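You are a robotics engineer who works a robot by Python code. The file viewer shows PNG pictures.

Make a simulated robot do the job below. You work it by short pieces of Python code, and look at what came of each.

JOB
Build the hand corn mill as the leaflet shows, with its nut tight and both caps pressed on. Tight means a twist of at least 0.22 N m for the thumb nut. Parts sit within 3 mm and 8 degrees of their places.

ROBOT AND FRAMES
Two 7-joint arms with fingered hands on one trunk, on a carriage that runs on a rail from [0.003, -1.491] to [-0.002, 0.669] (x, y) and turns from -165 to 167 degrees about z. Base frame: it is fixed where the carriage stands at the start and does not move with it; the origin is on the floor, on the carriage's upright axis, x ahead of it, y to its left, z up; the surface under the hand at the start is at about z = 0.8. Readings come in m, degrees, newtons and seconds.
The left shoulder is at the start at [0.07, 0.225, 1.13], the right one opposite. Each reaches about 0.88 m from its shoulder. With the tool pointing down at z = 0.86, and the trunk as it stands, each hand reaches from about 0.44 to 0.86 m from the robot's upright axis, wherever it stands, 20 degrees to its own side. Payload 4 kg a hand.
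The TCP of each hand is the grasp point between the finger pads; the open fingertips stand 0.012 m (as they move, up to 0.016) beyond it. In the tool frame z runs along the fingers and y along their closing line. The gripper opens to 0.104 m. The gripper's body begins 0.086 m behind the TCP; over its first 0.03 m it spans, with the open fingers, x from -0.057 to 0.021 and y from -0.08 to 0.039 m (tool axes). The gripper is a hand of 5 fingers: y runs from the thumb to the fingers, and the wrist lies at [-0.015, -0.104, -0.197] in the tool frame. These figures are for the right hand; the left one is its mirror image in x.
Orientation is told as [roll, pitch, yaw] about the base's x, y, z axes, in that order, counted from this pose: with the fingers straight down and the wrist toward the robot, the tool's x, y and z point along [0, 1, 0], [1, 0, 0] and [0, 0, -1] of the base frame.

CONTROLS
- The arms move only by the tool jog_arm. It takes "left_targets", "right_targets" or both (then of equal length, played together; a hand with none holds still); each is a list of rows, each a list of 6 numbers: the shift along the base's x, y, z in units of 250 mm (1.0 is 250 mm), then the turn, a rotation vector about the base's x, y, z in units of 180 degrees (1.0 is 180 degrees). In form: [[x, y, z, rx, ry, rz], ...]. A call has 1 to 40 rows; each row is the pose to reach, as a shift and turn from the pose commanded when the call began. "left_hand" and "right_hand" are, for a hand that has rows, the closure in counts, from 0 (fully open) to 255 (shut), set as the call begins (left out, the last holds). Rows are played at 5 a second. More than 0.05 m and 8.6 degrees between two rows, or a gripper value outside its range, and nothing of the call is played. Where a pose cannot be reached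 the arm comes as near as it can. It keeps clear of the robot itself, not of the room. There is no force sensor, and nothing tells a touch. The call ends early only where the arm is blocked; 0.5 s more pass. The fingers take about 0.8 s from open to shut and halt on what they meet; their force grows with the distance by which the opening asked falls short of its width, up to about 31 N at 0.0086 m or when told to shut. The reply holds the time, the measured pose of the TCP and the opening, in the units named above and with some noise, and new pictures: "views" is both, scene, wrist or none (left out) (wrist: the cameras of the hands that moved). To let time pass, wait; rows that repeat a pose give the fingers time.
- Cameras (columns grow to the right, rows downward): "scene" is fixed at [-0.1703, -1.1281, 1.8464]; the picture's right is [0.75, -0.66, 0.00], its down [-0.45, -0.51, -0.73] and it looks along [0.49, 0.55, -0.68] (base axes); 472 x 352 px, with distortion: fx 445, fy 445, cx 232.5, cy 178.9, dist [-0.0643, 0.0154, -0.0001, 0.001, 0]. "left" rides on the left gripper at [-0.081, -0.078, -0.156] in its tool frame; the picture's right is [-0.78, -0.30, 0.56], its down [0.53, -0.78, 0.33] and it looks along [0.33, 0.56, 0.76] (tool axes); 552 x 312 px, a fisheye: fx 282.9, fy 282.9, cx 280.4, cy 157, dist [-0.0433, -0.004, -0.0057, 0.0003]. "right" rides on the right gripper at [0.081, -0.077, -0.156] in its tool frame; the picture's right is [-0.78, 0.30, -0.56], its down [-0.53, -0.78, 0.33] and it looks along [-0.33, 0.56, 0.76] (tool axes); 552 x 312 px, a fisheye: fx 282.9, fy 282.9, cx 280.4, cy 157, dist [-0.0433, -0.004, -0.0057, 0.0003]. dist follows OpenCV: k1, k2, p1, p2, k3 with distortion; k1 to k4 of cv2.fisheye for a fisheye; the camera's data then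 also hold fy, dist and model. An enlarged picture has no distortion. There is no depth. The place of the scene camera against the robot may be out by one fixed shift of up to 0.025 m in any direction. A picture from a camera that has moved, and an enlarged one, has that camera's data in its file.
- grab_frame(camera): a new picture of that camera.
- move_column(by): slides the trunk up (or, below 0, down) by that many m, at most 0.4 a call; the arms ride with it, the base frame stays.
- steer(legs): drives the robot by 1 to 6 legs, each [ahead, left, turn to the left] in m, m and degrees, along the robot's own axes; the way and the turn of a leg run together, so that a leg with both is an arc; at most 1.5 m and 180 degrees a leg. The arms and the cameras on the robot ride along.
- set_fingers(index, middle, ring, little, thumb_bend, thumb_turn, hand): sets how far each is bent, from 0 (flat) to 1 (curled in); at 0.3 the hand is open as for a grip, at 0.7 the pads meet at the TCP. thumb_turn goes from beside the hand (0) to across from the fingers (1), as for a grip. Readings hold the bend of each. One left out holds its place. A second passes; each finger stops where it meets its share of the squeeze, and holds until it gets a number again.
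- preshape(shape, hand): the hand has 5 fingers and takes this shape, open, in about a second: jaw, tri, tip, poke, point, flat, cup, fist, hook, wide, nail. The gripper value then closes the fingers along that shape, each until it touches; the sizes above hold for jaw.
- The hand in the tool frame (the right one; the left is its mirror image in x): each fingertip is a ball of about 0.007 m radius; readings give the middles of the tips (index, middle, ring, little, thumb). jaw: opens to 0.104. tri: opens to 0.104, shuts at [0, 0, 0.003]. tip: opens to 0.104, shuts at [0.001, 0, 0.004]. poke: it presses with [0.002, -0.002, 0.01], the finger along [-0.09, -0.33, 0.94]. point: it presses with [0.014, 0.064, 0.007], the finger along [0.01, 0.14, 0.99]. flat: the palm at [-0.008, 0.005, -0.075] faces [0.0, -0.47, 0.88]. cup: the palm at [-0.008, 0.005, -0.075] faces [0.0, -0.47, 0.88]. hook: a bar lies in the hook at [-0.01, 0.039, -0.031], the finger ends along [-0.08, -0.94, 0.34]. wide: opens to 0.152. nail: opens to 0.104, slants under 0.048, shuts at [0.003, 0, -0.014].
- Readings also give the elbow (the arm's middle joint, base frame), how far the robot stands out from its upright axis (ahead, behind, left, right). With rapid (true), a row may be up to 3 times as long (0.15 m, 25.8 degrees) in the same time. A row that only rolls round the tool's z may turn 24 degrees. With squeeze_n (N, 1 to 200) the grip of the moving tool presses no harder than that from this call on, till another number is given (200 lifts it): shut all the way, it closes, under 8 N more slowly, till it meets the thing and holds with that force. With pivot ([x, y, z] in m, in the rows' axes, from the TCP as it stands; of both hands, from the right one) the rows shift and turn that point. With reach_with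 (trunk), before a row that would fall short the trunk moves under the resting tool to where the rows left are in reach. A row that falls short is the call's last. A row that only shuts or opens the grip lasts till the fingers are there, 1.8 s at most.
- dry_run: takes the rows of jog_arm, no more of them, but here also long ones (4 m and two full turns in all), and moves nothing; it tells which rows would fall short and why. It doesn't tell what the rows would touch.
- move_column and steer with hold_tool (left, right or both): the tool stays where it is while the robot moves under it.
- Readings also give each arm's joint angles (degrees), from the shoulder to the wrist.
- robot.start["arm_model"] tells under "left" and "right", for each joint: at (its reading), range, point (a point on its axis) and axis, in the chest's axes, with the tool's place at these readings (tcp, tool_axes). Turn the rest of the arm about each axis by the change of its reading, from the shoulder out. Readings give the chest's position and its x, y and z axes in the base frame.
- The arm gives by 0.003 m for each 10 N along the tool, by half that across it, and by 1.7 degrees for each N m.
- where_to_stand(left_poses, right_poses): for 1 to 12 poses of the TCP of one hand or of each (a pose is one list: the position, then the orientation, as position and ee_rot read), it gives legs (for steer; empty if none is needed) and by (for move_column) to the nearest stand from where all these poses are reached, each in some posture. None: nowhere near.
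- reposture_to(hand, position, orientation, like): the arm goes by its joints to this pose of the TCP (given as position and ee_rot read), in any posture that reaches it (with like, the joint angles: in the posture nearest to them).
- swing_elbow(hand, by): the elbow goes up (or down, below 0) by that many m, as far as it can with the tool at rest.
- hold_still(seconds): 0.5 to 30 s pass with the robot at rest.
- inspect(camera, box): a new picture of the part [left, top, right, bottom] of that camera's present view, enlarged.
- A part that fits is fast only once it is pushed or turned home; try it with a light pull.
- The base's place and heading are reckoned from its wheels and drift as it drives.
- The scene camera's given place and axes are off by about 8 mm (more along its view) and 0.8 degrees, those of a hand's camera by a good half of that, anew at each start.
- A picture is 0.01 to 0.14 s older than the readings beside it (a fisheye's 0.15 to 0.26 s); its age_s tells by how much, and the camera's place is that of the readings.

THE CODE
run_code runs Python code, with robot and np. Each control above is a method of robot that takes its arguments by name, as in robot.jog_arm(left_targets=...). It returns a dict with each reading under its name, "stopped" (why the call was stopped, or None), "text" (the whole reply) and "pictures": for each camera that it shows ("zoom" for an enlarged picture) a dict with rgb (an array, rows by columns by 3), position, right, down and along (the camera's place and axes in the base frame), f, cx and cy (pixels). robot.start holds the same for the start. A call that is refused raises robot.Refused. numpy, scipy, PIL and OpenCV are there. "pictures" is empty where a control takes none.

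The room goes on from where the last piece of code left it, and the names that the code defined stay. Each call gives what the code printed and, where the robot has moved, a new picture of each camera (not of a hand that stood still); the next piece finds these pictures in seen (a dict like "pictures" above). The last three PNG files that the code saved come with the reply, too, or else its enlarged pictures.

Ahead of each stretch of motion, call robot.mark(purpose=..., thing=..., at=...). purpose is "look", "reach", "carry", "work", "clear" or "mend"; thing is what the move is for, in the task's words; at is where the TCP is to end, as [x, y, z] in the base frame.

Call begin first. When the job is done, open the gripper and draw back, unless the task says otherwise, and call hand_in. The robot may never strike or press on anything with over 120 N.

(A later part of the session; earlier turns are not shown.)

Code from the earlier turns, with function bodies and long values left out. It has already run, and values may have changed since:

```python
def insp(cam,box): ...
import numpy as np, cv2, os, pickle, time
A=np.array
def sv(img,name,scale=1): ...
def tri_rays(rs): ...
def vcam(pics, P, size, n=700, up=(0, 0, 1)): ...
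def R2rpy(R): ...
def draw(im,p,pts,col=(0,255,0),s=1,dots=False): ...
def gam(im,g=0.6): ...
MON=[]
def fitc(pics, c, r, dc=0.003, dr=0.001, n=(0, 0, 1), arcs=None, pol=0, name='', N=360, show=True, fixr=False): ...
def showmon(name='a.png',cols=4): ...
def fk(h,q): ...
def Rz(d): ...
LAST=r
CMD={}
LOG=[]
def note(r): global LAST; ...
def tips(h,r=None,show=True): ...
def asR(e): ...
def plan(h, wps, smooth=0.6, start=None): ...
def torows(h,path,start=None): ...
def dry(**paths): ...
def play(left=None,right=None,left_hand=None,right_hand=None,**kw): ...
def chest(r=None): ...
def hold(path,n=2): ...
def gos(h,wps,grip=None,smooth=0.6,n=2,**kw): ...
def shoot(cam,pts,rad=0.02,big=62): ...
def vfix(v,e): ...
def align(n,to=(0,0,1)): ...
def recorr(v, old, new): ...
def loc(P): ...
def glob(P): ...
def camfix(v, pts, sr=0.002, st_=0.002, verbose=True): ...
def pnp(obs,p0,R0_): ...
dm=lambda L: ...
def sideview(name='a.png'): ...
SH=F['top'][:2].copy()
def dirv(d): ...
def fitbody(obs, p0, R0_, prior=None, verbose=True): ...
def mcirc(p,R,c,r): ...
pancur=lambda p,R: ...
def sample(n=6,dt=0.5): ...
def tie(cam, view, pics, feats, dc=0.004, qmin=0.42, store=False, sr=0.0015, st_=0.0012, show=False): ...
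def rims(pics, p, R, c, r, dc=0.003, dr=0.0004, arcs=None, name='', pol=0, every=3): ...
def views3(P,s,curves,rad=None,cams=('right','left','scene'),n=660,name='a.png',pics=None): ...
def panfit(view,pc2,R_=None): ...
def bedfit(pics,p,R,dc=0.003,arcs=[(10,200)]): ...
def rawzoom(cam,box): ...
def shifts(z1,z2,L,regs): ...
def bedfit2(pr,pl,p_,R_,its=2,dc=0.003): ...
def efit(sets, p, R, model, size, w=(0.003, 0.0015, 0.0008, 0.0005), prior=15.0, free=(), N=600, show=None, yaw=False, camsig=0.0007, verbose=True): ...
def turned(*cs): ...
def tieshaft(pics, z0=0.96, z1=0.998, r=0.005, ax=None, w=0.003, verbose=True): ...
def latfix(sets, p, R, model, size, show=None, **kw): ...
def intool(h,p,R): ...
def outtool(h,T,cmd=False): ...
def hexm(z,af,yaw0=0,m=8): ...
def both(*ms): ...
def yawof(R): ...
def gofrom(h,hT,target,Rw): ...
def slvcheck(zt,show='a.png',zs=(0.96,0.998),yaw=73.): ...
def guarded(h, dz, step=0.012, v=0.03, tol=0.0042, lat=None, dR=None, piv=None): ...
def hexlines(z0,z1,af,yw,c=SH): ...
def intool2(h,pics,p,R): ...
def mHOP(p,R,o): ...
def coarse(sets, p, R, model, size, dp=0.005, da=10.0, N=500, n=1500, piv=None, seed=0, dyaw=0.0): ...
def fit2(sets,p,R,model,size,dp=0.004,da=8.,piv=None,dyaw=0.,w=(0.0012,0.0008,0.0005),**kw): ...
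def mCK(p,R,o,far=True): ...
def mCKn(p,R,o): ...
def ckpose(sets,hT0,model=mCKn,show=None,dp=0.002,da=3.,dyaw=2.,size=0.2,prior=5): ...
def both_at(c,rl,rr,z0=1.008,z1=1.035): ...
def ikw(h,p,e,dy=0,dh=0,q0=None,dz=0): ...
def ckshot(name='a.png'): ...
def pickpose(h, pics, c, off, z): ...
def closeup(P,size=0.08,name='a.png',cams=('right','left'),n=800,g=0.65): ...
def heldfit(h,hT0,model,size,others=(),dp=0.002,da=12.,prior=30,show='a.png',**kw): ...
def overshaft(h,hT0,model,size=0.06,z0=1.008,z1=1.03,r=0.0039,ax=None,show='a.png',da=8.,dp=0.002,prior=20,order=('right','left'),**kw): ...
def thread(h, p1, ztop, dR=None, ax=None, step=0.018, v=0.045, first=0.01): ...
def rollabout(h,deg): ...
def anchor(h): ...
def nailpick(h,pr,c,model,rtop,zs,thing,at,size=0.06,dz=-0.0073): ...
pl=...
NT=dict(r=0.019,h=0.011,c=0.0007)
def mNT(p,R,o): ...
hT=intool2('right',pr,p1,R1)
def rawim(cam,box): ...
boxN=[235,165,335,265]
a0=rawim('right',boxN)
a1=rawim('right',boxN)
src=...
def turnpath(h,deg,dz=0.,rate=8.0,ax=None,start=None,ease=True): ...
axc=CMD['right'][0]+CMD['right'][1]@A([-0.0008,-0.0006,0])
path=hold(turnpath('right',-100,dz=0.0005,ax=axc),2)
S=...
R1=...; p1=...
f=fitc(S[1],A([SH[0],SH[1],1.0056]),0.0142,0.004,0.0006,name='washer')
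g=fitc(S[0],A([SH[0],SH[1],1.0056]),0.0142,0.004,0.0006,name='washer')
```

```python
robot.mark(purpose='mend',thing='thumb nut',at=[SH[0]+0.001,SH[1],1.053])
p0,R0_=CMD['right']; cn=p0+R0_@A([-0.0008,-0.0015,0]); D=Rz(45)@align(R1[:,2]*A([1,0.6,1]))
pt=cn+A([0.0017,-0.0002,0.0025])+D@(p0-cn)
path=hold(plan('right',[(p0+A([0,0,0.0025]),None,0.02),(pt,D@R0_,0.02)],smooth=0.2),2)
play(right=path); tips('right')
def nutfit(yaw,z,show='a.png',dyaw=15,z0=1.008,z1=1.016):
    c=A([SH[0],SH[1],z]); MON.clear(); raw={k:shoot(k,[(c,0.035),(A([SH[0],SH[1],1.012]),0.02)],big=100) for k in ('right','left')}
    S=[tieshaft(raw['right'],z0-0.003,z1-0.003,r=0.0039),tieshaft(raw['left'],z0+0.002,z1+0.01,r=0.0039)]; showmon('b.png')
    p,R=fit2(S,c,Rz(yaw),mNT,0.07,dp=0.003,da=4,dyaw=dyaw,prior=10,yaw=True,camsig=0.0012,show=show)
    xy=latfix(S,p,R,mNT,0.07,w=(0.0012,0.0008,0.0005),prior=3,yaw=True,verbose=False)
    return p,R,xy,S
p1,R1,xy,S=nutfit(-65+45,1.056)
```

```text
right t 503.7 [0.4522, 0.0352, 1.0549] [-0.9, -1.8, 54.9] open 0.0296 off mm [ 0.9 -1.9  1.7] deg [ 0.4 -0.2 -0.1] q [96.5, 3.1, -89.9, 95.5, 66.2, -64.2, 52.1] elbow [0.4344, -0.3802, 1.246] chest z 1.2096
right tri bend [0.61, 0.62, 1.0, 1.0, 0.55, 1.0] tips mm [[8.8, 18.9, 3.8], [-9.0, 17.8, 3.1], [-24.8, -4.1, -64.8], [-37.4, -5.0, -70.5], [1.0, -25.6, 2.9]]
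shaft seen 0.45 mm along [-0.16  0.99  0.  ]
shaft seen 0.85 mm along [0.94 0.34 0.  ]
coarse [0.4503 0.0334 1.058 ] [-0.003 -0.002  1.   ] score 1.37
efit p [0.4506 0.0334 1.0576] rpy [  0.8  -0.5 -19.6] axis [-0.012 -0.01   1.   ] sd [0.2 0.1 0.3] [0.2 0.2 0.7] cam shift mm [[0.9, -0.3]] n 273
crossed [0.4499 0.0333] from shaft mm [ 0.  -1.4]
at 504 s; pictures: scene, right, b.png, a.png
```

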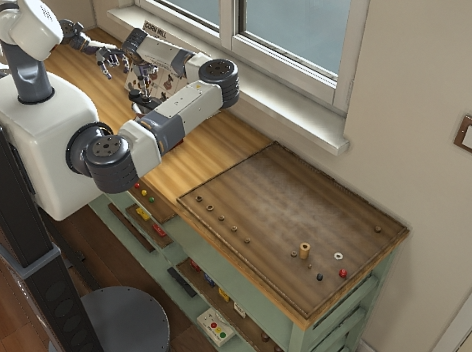

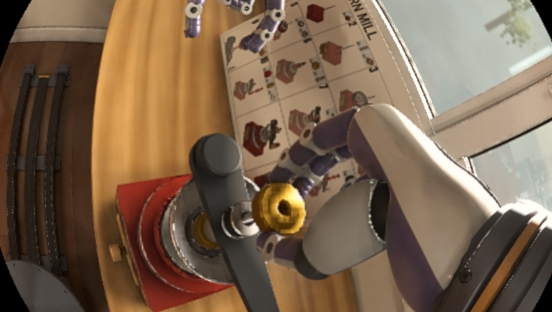

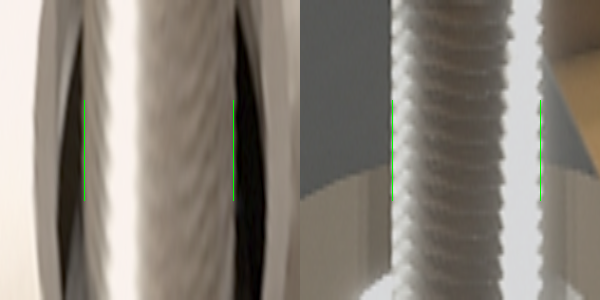

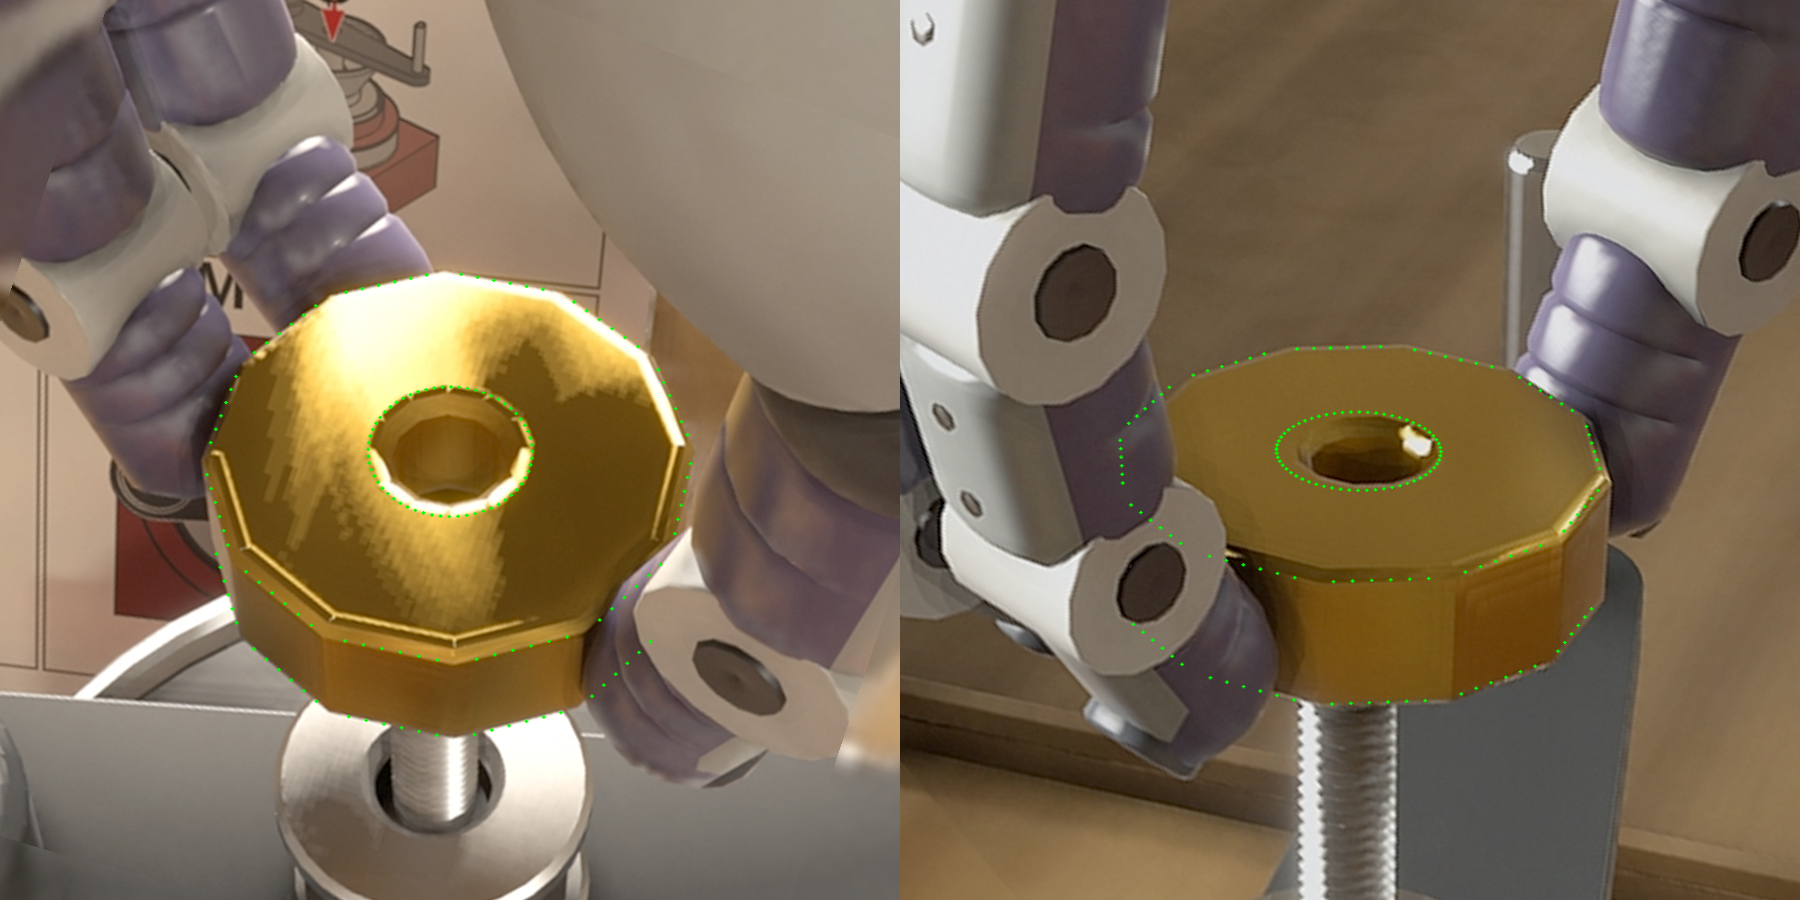

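```python
gos('right',[(CMD['right'][0]+A([0.0008,0.00155,-0.0005]),None,0.01)],n=2)
def nutlook(z,yaw):
    c=A([SH[0],SH[1],z]); MON.clear(); raw={k:shoot(k,[(c,0.03),(A([SH[0],SH[1],1.015]),0.02)],big=100) for k in ('right','left')}
    S=[tieshaft(raw['right'],1.004,1.012,r=0.0039),tieshaft(raw['left'],1.012,1.028,r=0.0039)]; MON.clear(); ims=[]
    for s in S:
        v=vcam(s,c-A([0,0,0.008]),0.06,900); im=np.ascontiguousarray(gam(v['rgb'],0.7))
        for C in mNT(c,Rz(yaw),v['position'])+turned(('side',-0.045,-0.02,0.0039,0.0039))(c,np.eye(3),v['position']): draw(im,v,C,dots=True)
        for k in range(12): draw(im,v,c+A([[0.0193*np.cos(np.radians(yaw+30*k)),0.0193*np.sin(np.radians(yaw+30*k)),t] for t in (-0.004,-0.008)]),(0,255,255))
        ims.append(im)
    sv(np.hstack(ims),'a.png'); return S
S=nutlook(1.0575,-19.6)
```

```text
right t 505.0 [0.4521, 0.0369, 1.0537] [-0.8, -1.9, 54.9] open 0.0297 off mm [-0.  -1.7  1. ] deg [ 0.5 -0.2 -0.1] q [96.3, 2.7, -90.0, 95.2, 66.0, -64.2, 52.3] elbow [0.4335, -0.3766, 1.2479] chest z 1.2096
shaft seen -1.2 mm along [-0.16  0.99  0.  ]
shaft seen 0.85 mm along [0.94 0.34 0.  ]
at 505 s; pictures: scene, a.png
```

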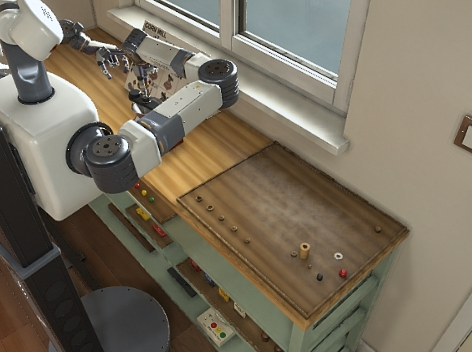

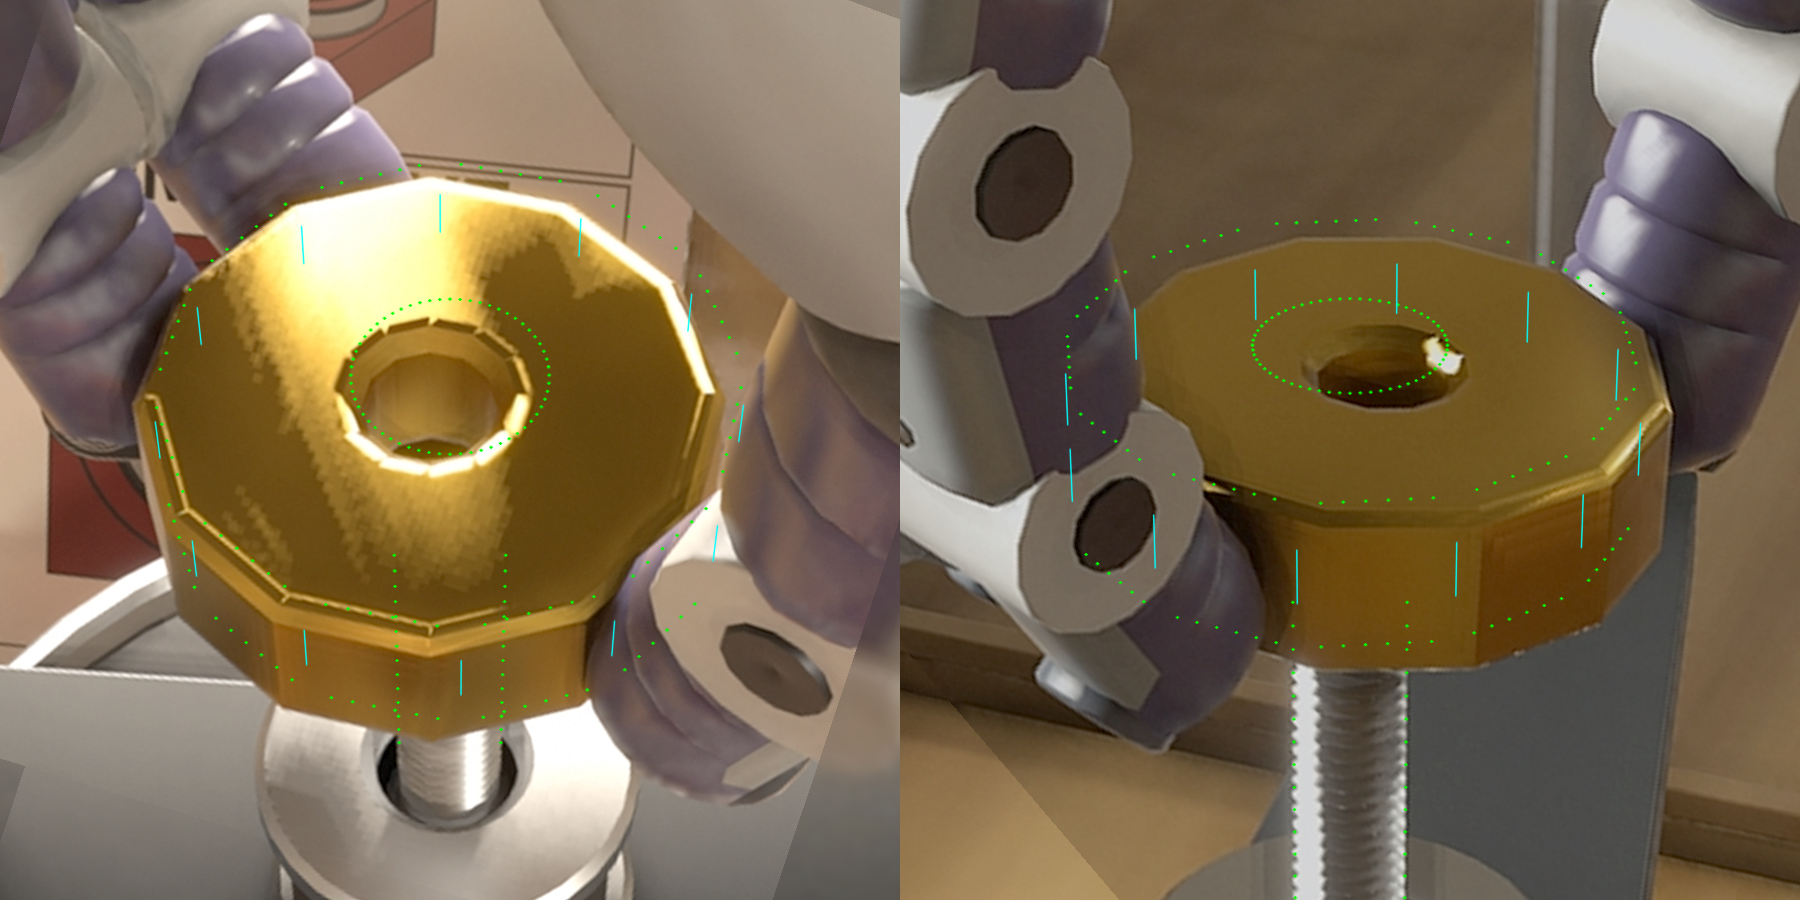

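```python
def fkw(h,r):
    p,R,_,_=fk(h,r[h+'_joint angles']); c,M=chest(r); return c+M@p,M@R
for r in LOG[-9:]:
    p,R=fkw('right',r); print(r['time'],'read',r['right_position'],r['right_ee_rot'],'fk',p.round(4),R2rpy(R).round(1),'chest',r['chest position'],r['right_joint angles'])
print(CMD['right'][0],R2rpy(CMD['right'][1]))
S=nutlook(1.056,-19.6)
print([ (k,v) for k,v in S[0][0].items() if k in('age_s','time')])
# heights on the axis from the left camera alone, in the picture taken before the nut came
v=vcam(pl,A([SH[0],SH[1],1.02]),0.08,800); 
a=fitc(pl,A([SH[0],SH[1],1.042]),0.0028,0.003,0.0005,name='tip'); b=fitc(pl,A([SH[0],SH[1],1.007]),0.0142,0.004,0.0005,name='washer'); showmon('b.png')
for f in (a,b):
    o=f['o']; d=f['d']; t=((A(SH[:2])-o[:2])@d[:2])/(d[:2]@d[:2]); print((o+t*d).round(4),f['r'])
```

```text
487.4 read [0.3691, -0.6522, 0.8195] [0.0, -1.3, 79.9] fk [ 0.3693 -0.6538  0.8201] [-0.1 -1.3 79.8] chest [-0.0, -0.2153, 1.2086] [53.5, 98.2, -94.5, 96.7, 141.7, -49.9, -108.5]
489.9 read [0.3691, -0.6527, 0.8195] [0.0, -1.3, 79.9] fk [ 0.3694 -0.6536  0.8202] [-0.1 -1.3 79.8] chest [-0.0, -0.2154, 1.2086] [53.5, 98.2, -94.5, 96.7, 141.8, -49.9, -108.6]
491.8 read [0.3701, -0.6545, 0.8562] [0.0, -1.3, 79.9] fk [ 0.3698 -0.6542  0.8559] [-0.1 -1.3 79.9] chest [0.0001, -0.2155, 1.2086] [54.5, 101.9, -90.4, 99.9, 139.3, -53.5, -104.0]
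497.1 read [0.449, 0.0349, 1.0563] [-0.3, -1.7, 110.0] fk [0.4487 0.0355 1.0564] [ -0.4  -1.7 109.9] chest [0.0001, -0.2153, 1.2084] [86.8, 1.6, -78.2, 76.7, 102.4, -66.3, -30.2]
497.9 read [0.4489, 0.0346, 1.0536] [-0.3, -1.7, 110.0] fk [0.4483 0.0344 1.053 ] [ -0.3  -1.7 109.8] chest [0.0001, -0.2153, 1.2084] [86.5, 1.8, -78.4, 77.0, 102.2, -66.1, -30.1]
498.5 read [0.4496, 0.035, 1.0535] [-0.4, -1.7, 109.8] fk [0.4483 0.0349 1.0518] [ -0.3  -1.8 109.8] chest [-0.0, -0.2154, 1.2084] [86.3, 1.8, -78.4, 77.0, 102.1, -65.9, -30.2]
501.6 read [0.4511, 0.0353, 1.0511] [0.2, -1.8, 10.0] fk [0.4521 0.0358 1.0518] [ 0.3 -1.8  9.9] chest [0.001, -0.2135, 1.2084] [99.5, -8.8, -92.2, 90.2, 60.8, -90.9, 97.5]
503.7 read [0.4522, 0.0352, 1.0549] [-0.9, -1.8, 54.9] fk [0.4521 0.0353 1.0556] [-0.9 -1.8 54.9] chest [0.0004, -0.2147, 1.2096] [96.5, 3.1, -89.9, 95.5, 66.2, -64.2, 52.1]
505.0 read [0.4521, 0.0369, 1.0537] [-0.8, -1.9, 54.9] fk [0.4512 0.0374 1.0536] [-0.8 -1.8 54.9] chest [0.0004, -0.2148, 1.2096] [96.3, 2.7, -90.0, 95.2, 66.0, -64.2, 52.3]
[0.4521 0.0386 1.0527] [-0.9616 -1.3525 55.0239]
shaft seen -1.2 mm along [-0.16  0.99  0.  ]
shaft seen 0.85 mm along [0.94 0.34 0.  ]
[('age_s', 0.24)]
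[0.4507 0.035  1.04  ] 0.0029169994369339894
[0.4509 0.0351 1.0082] 0.014311447414711747
at 505 s; pictures: a.png, b.png
```

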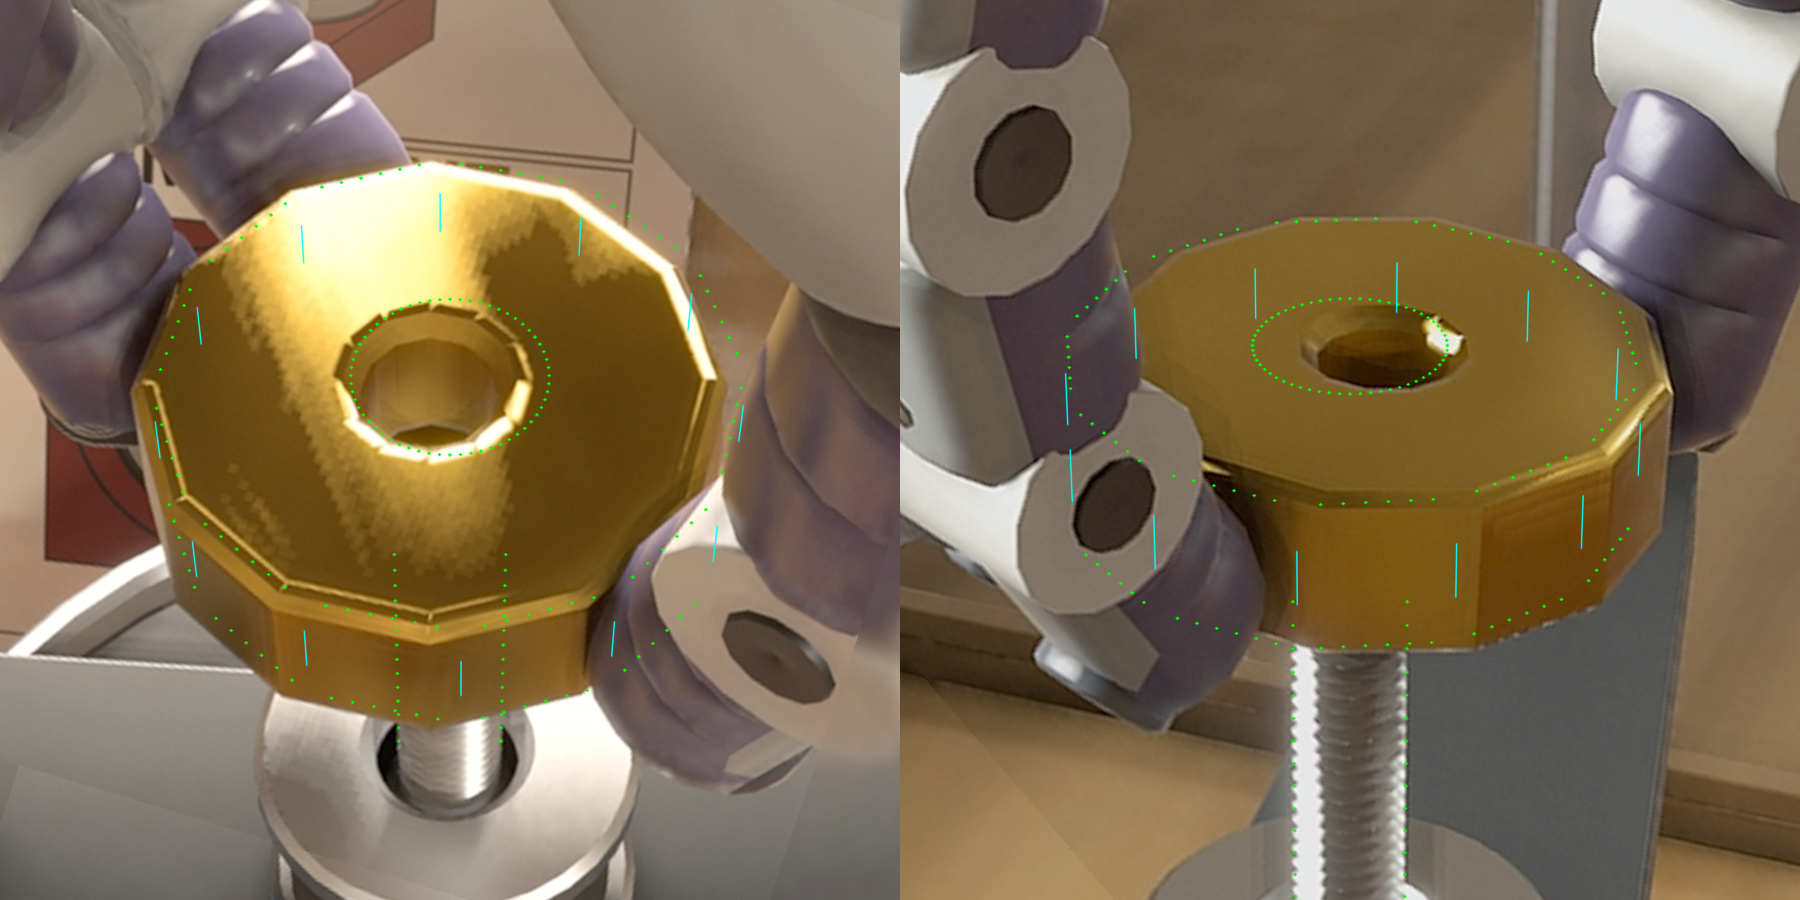

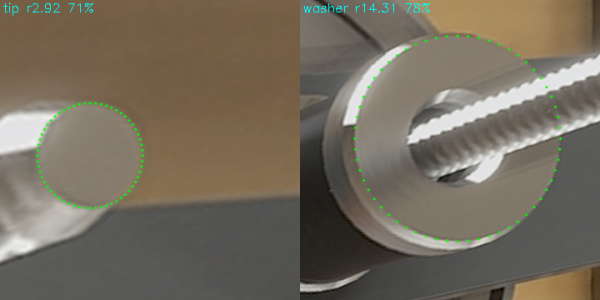

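```python
gos('right',[(CMD['right'][0]+A([0.0023,-0.0009,0.0005]),None,0.01)],n=4)
p,R=fkw('right',LAST); print('fk',p.round(4))
NT.update(r=0.0191); S=nutlook(1.0562,-20.6)
```

```text
right t 506.9 [0.4549, 0.0357, 1.0539] [-0.8, -1.9, 54.9] open 0.0297 off mm [ 0.5 -2.   0.7] deg [ 0.5 -0.2 -0.1] q [96.3, 2.9, -89.9, 94.9, 66.2, -64.1, 51.8] elbow [0.4382, -0.3798, 1.2475] chest z 1.2096
fk [0.4543 0.0365 1.0546]
shaft seen -1.35 mm along [-0.17  0.99  0.  ]
shaft seen 0.85 mm along [0.94 0.34 0.  ]
at 507 s; pictures: scene, right, a.png
```

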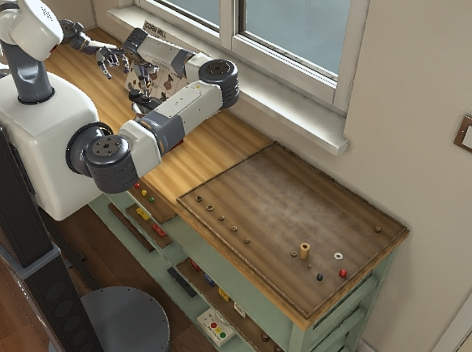

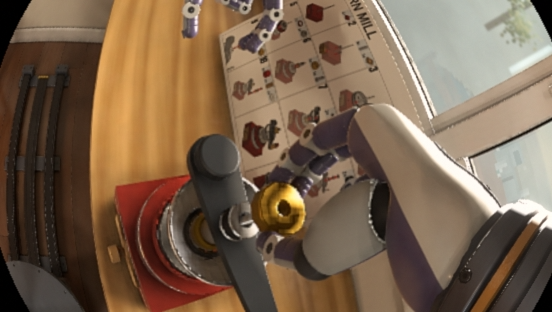

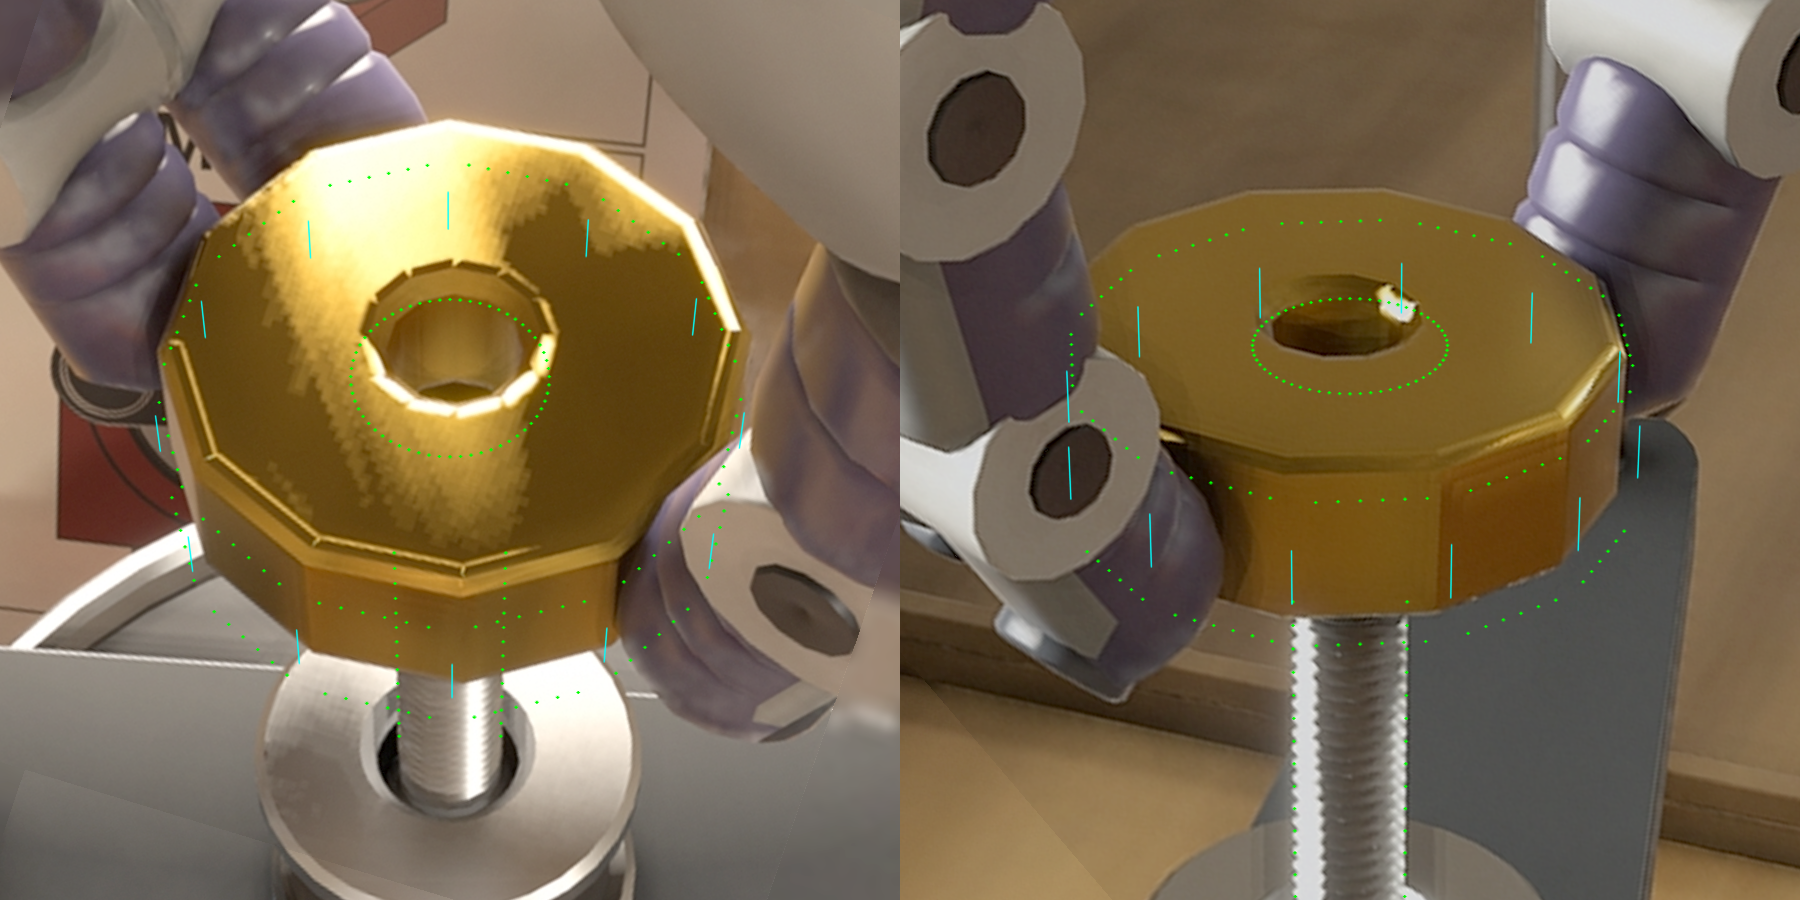

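```python
robot.mark(purpose='carry',thing='thumb nut',at=[SH[0]+0.003,SH[1],1.048])
p0=CMD['right'][0]
gos('right',[(p0+A([-0.0007,0.0001,-0.002]),None,0.01),(p0+A([-0.0007,0.0001,-0.006]),None,0.01)],n=3)
p,R=fkw('right',LAST); print('fk',p.round(4),(p-CMD['right'][0])*1000); tips('right')
S=nutlook(1.053,-20.6)
```

```text
right t 509.0 [0.4552, 0.0358, 1.0475] [-0.8, -1.9, 54.9] open 0.0295 off mm [ 1.5 -2.   0.3] deg [ 0.5 -0.2 -0.1] q [95.6, 2.9, -90.3, 95.0, 65.4, -63.8, 52.1] elbow [0.4363, -0.3812, 1.2451] chest z 1.2096
fk [0.4541 0.0365 1.0479] [ 0.3837 -1.2939  0.6573]
right tri bend [0.61, 0.62, 1.0, 1.0, 0.55, 1.0] tips mm [[8.8, 18.9, 3.8], [-7.6, 17.8, 3.7], [-24.8, -4.1, -64.8], [-37.4, -5.0, -70.5], [1.4, -26.2, 3.5]]
shaft seen -0.8 mm along [-0.16  0.99  0.  ]
shaft seen 0.85 mm along [0.94 0.34 0.  ]
at 509 s; pictures: scene, right, a.png
```

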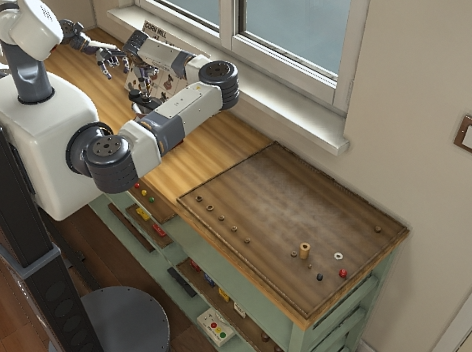

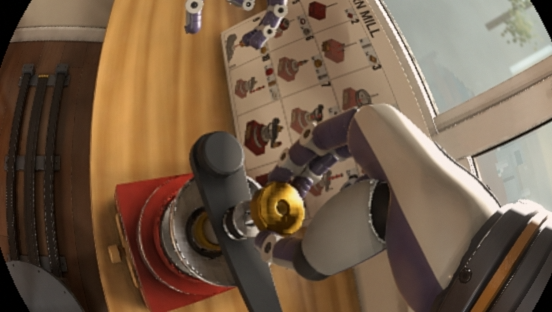

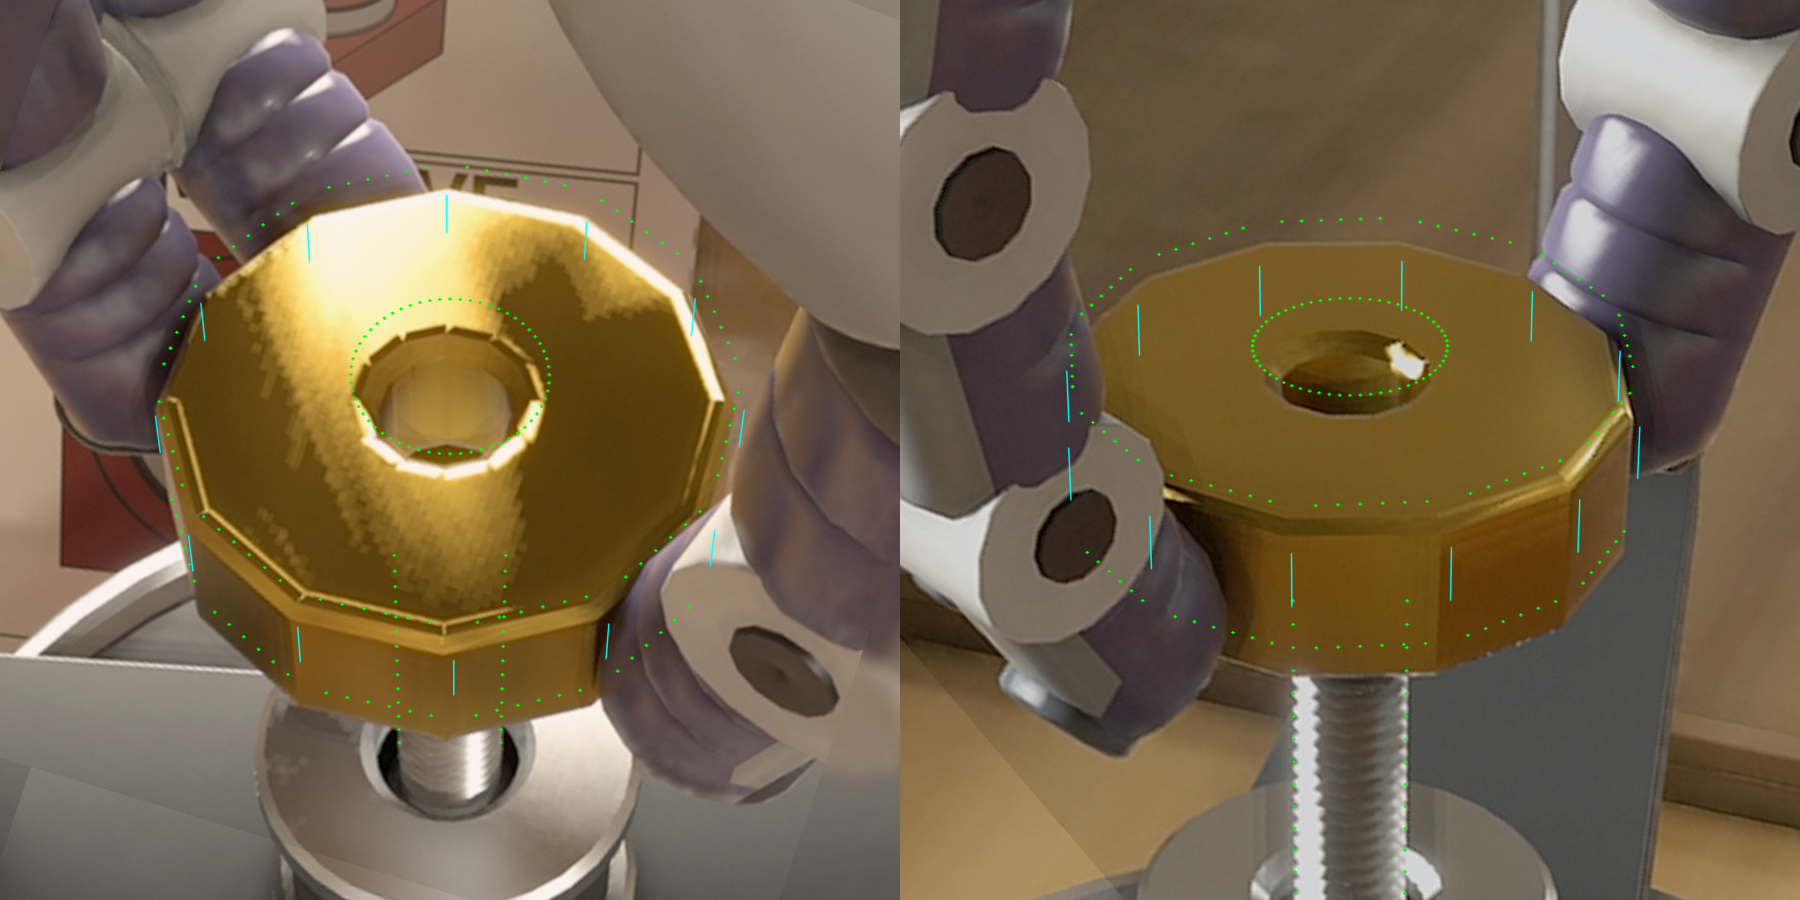

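```python
def zoff(h):
    p,R=fkw(h,LAST); m=(p+A(LAST[h+'_position']))/2; return (m-CMD[h][0])*1000
for i in range(3):
    p0,R0_=CMD['right']; r=note(robot.jog_arm(right_targets=torows('right',[(p0-A([0,0,0.0015*k]),R0_) for k in (1,2,2)]))); CMD['right']=(p0-A([0,0,0.003]),R0_)
    e=zoff('right'); print(CMD['right'][0].round(4),e.round(1),(A(LAST['right_fingertips'])[[0,1,4]]*1000).round(1).tolist())
    if e[2]>2.0: break
S=nutlook(CMD['right'][0][2]+0.004,-20.6)
```

```text
[0.4537 0.0378 1.0442] [ 0.  -0.7  1.9] [[8.8, 18.9, 3.8], [-9.9, 17.7, 4.1], [1.4, -26.2, 3.5]]
[0.4537 0.0378 1.0412] [-1.2 -1.   1.8] [[8.8, 18.9, 3.8], [-9.9, 17.7, 4.1], [0.0, -25.7, 1.9]]
[0.4537 0.0378 1.0382] [ 0.2 -1.8  1.5] [[8.8, 18.9, 3.8], [-9.9, 17.7, 4.1], [0.0, -25.7, 1.9]]
shaft seen 2.5 mm along [-0.15  0.99  0.  ]
shaft seen 1.05 mm along [0.94 0.34 0.  ]
at 511 s; pictures: scene, right, a.png
```

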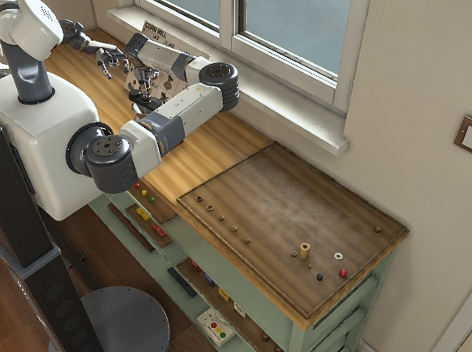

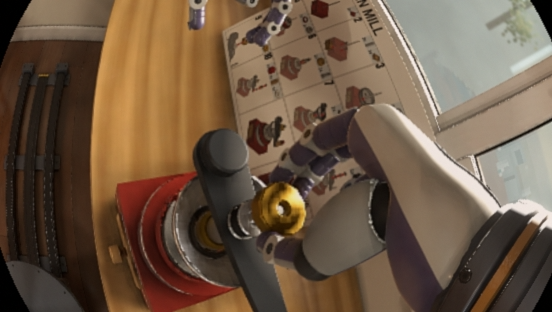

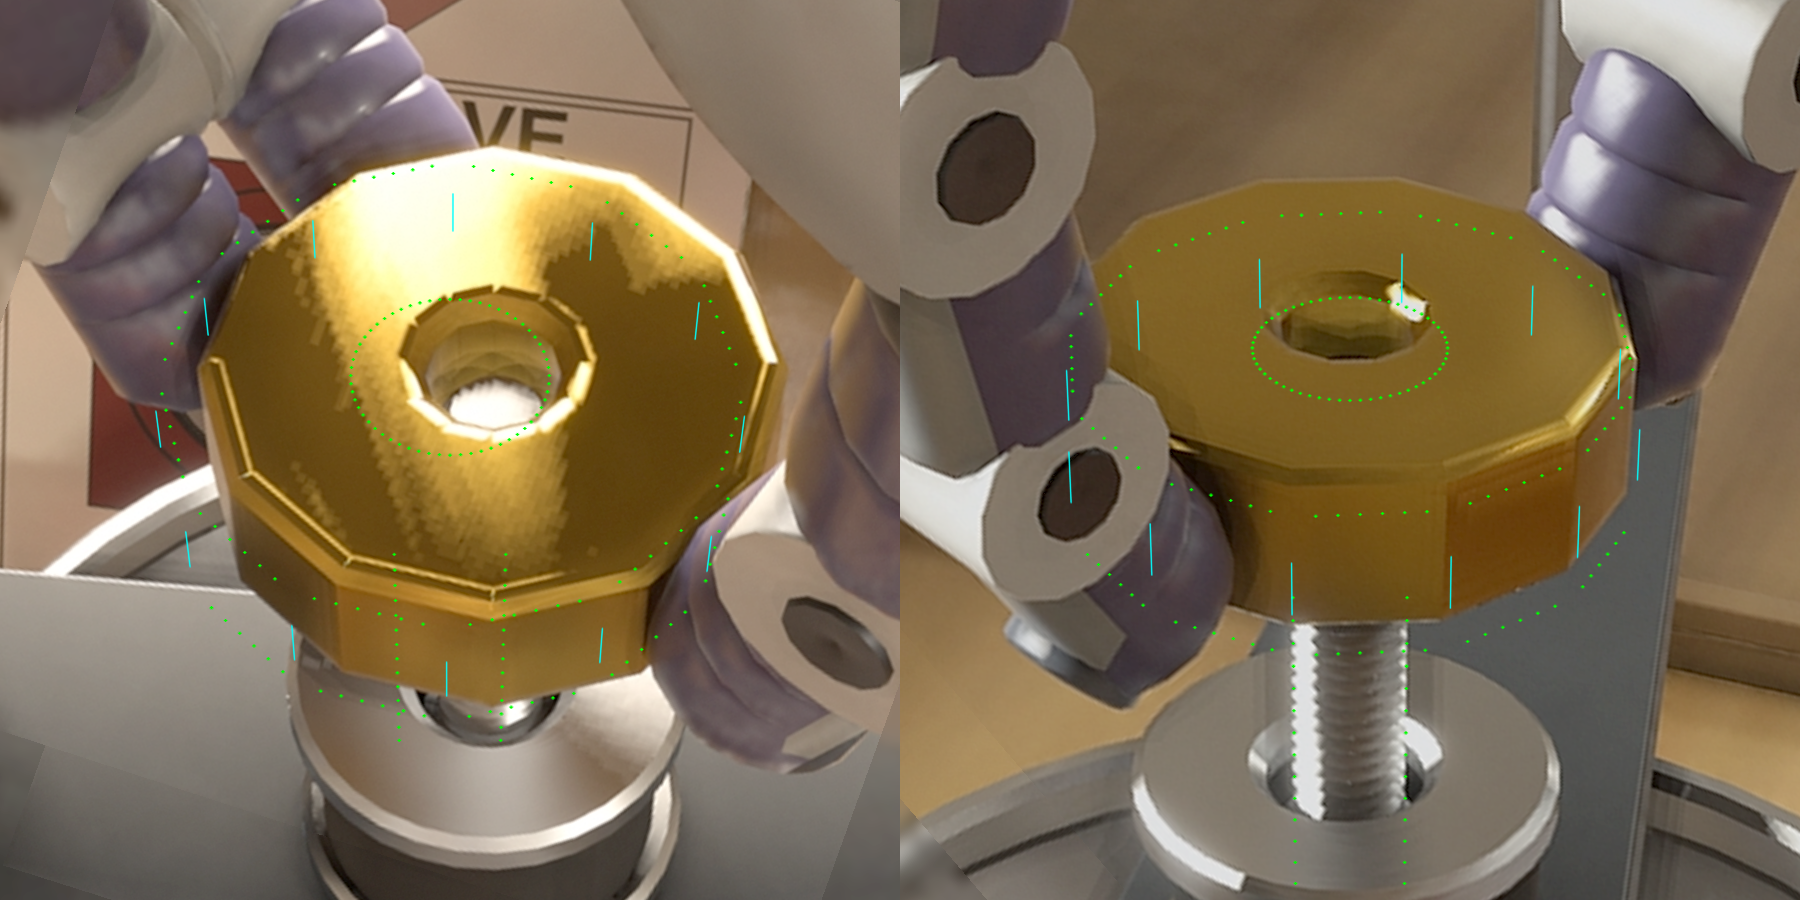

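```python
robot.mark(purpose='carry',thing='thumb nut',at=[SH[0]+0.003,SH[1],1.02])
for i in range(6):
    p0,R0_=CMD['right']; r=note(robot.jog_arm(right_targets=torows('right',[(p0-A([0,0,0.002*k]),R0_) for k in (1,2)]))); CMD['right']=(p0-A([0,0,0.004]),R0_)
    e=zoff('right'); print(CMD['right'][0].round(4),e.round(1),(A(LAST['right_fingertips'])[[0,1,4]]*1000).round(1).tolist())
    if e[2]>3.0: break
note(robot.hold_still(seconds=0.5)); print(zoff('right'))
S=nutlook(CMD['right'][0][2]+0.006,-20.6)
```

```text
[0.4537 0.0378 1.0342] [-0.3 -1.3  0.8] [[8.8, 18.9, 3.8], [-9.9, 17.7, 4.1], [0.0, -25.7, 1.9]]
[0.4537 0.0378 1.0302] [-1.  -1.3  1.6] [[8.8, 18.9, 3.8], [-9.9, 17.7, 4.1], [0.0, -25.7, 1.9]]
[0.4537 0.0378 1.0262] [-0.8 -1.5  1.8] [[8.8, 18.9, 3.8], [-9.9, 17.7, 4.1], [0.0, -25.7, 1.9]]
[0.4537 0.0378 1.0222] [-1.4 -1.9  3.5] [[8.6, 19.9, 4.1], [-9.9, 17.7, 4.1], [0.0, -25.7, 1.9]]
[-1.6069 -2.0055  3.2298]
shaft seen -0.85 mm along [-0.16  0.99  0.  ]
shaft seen 0.7 mm along [0.94 0.34 0.  ]
at 515 s; pictures: scene, right, a.png
```

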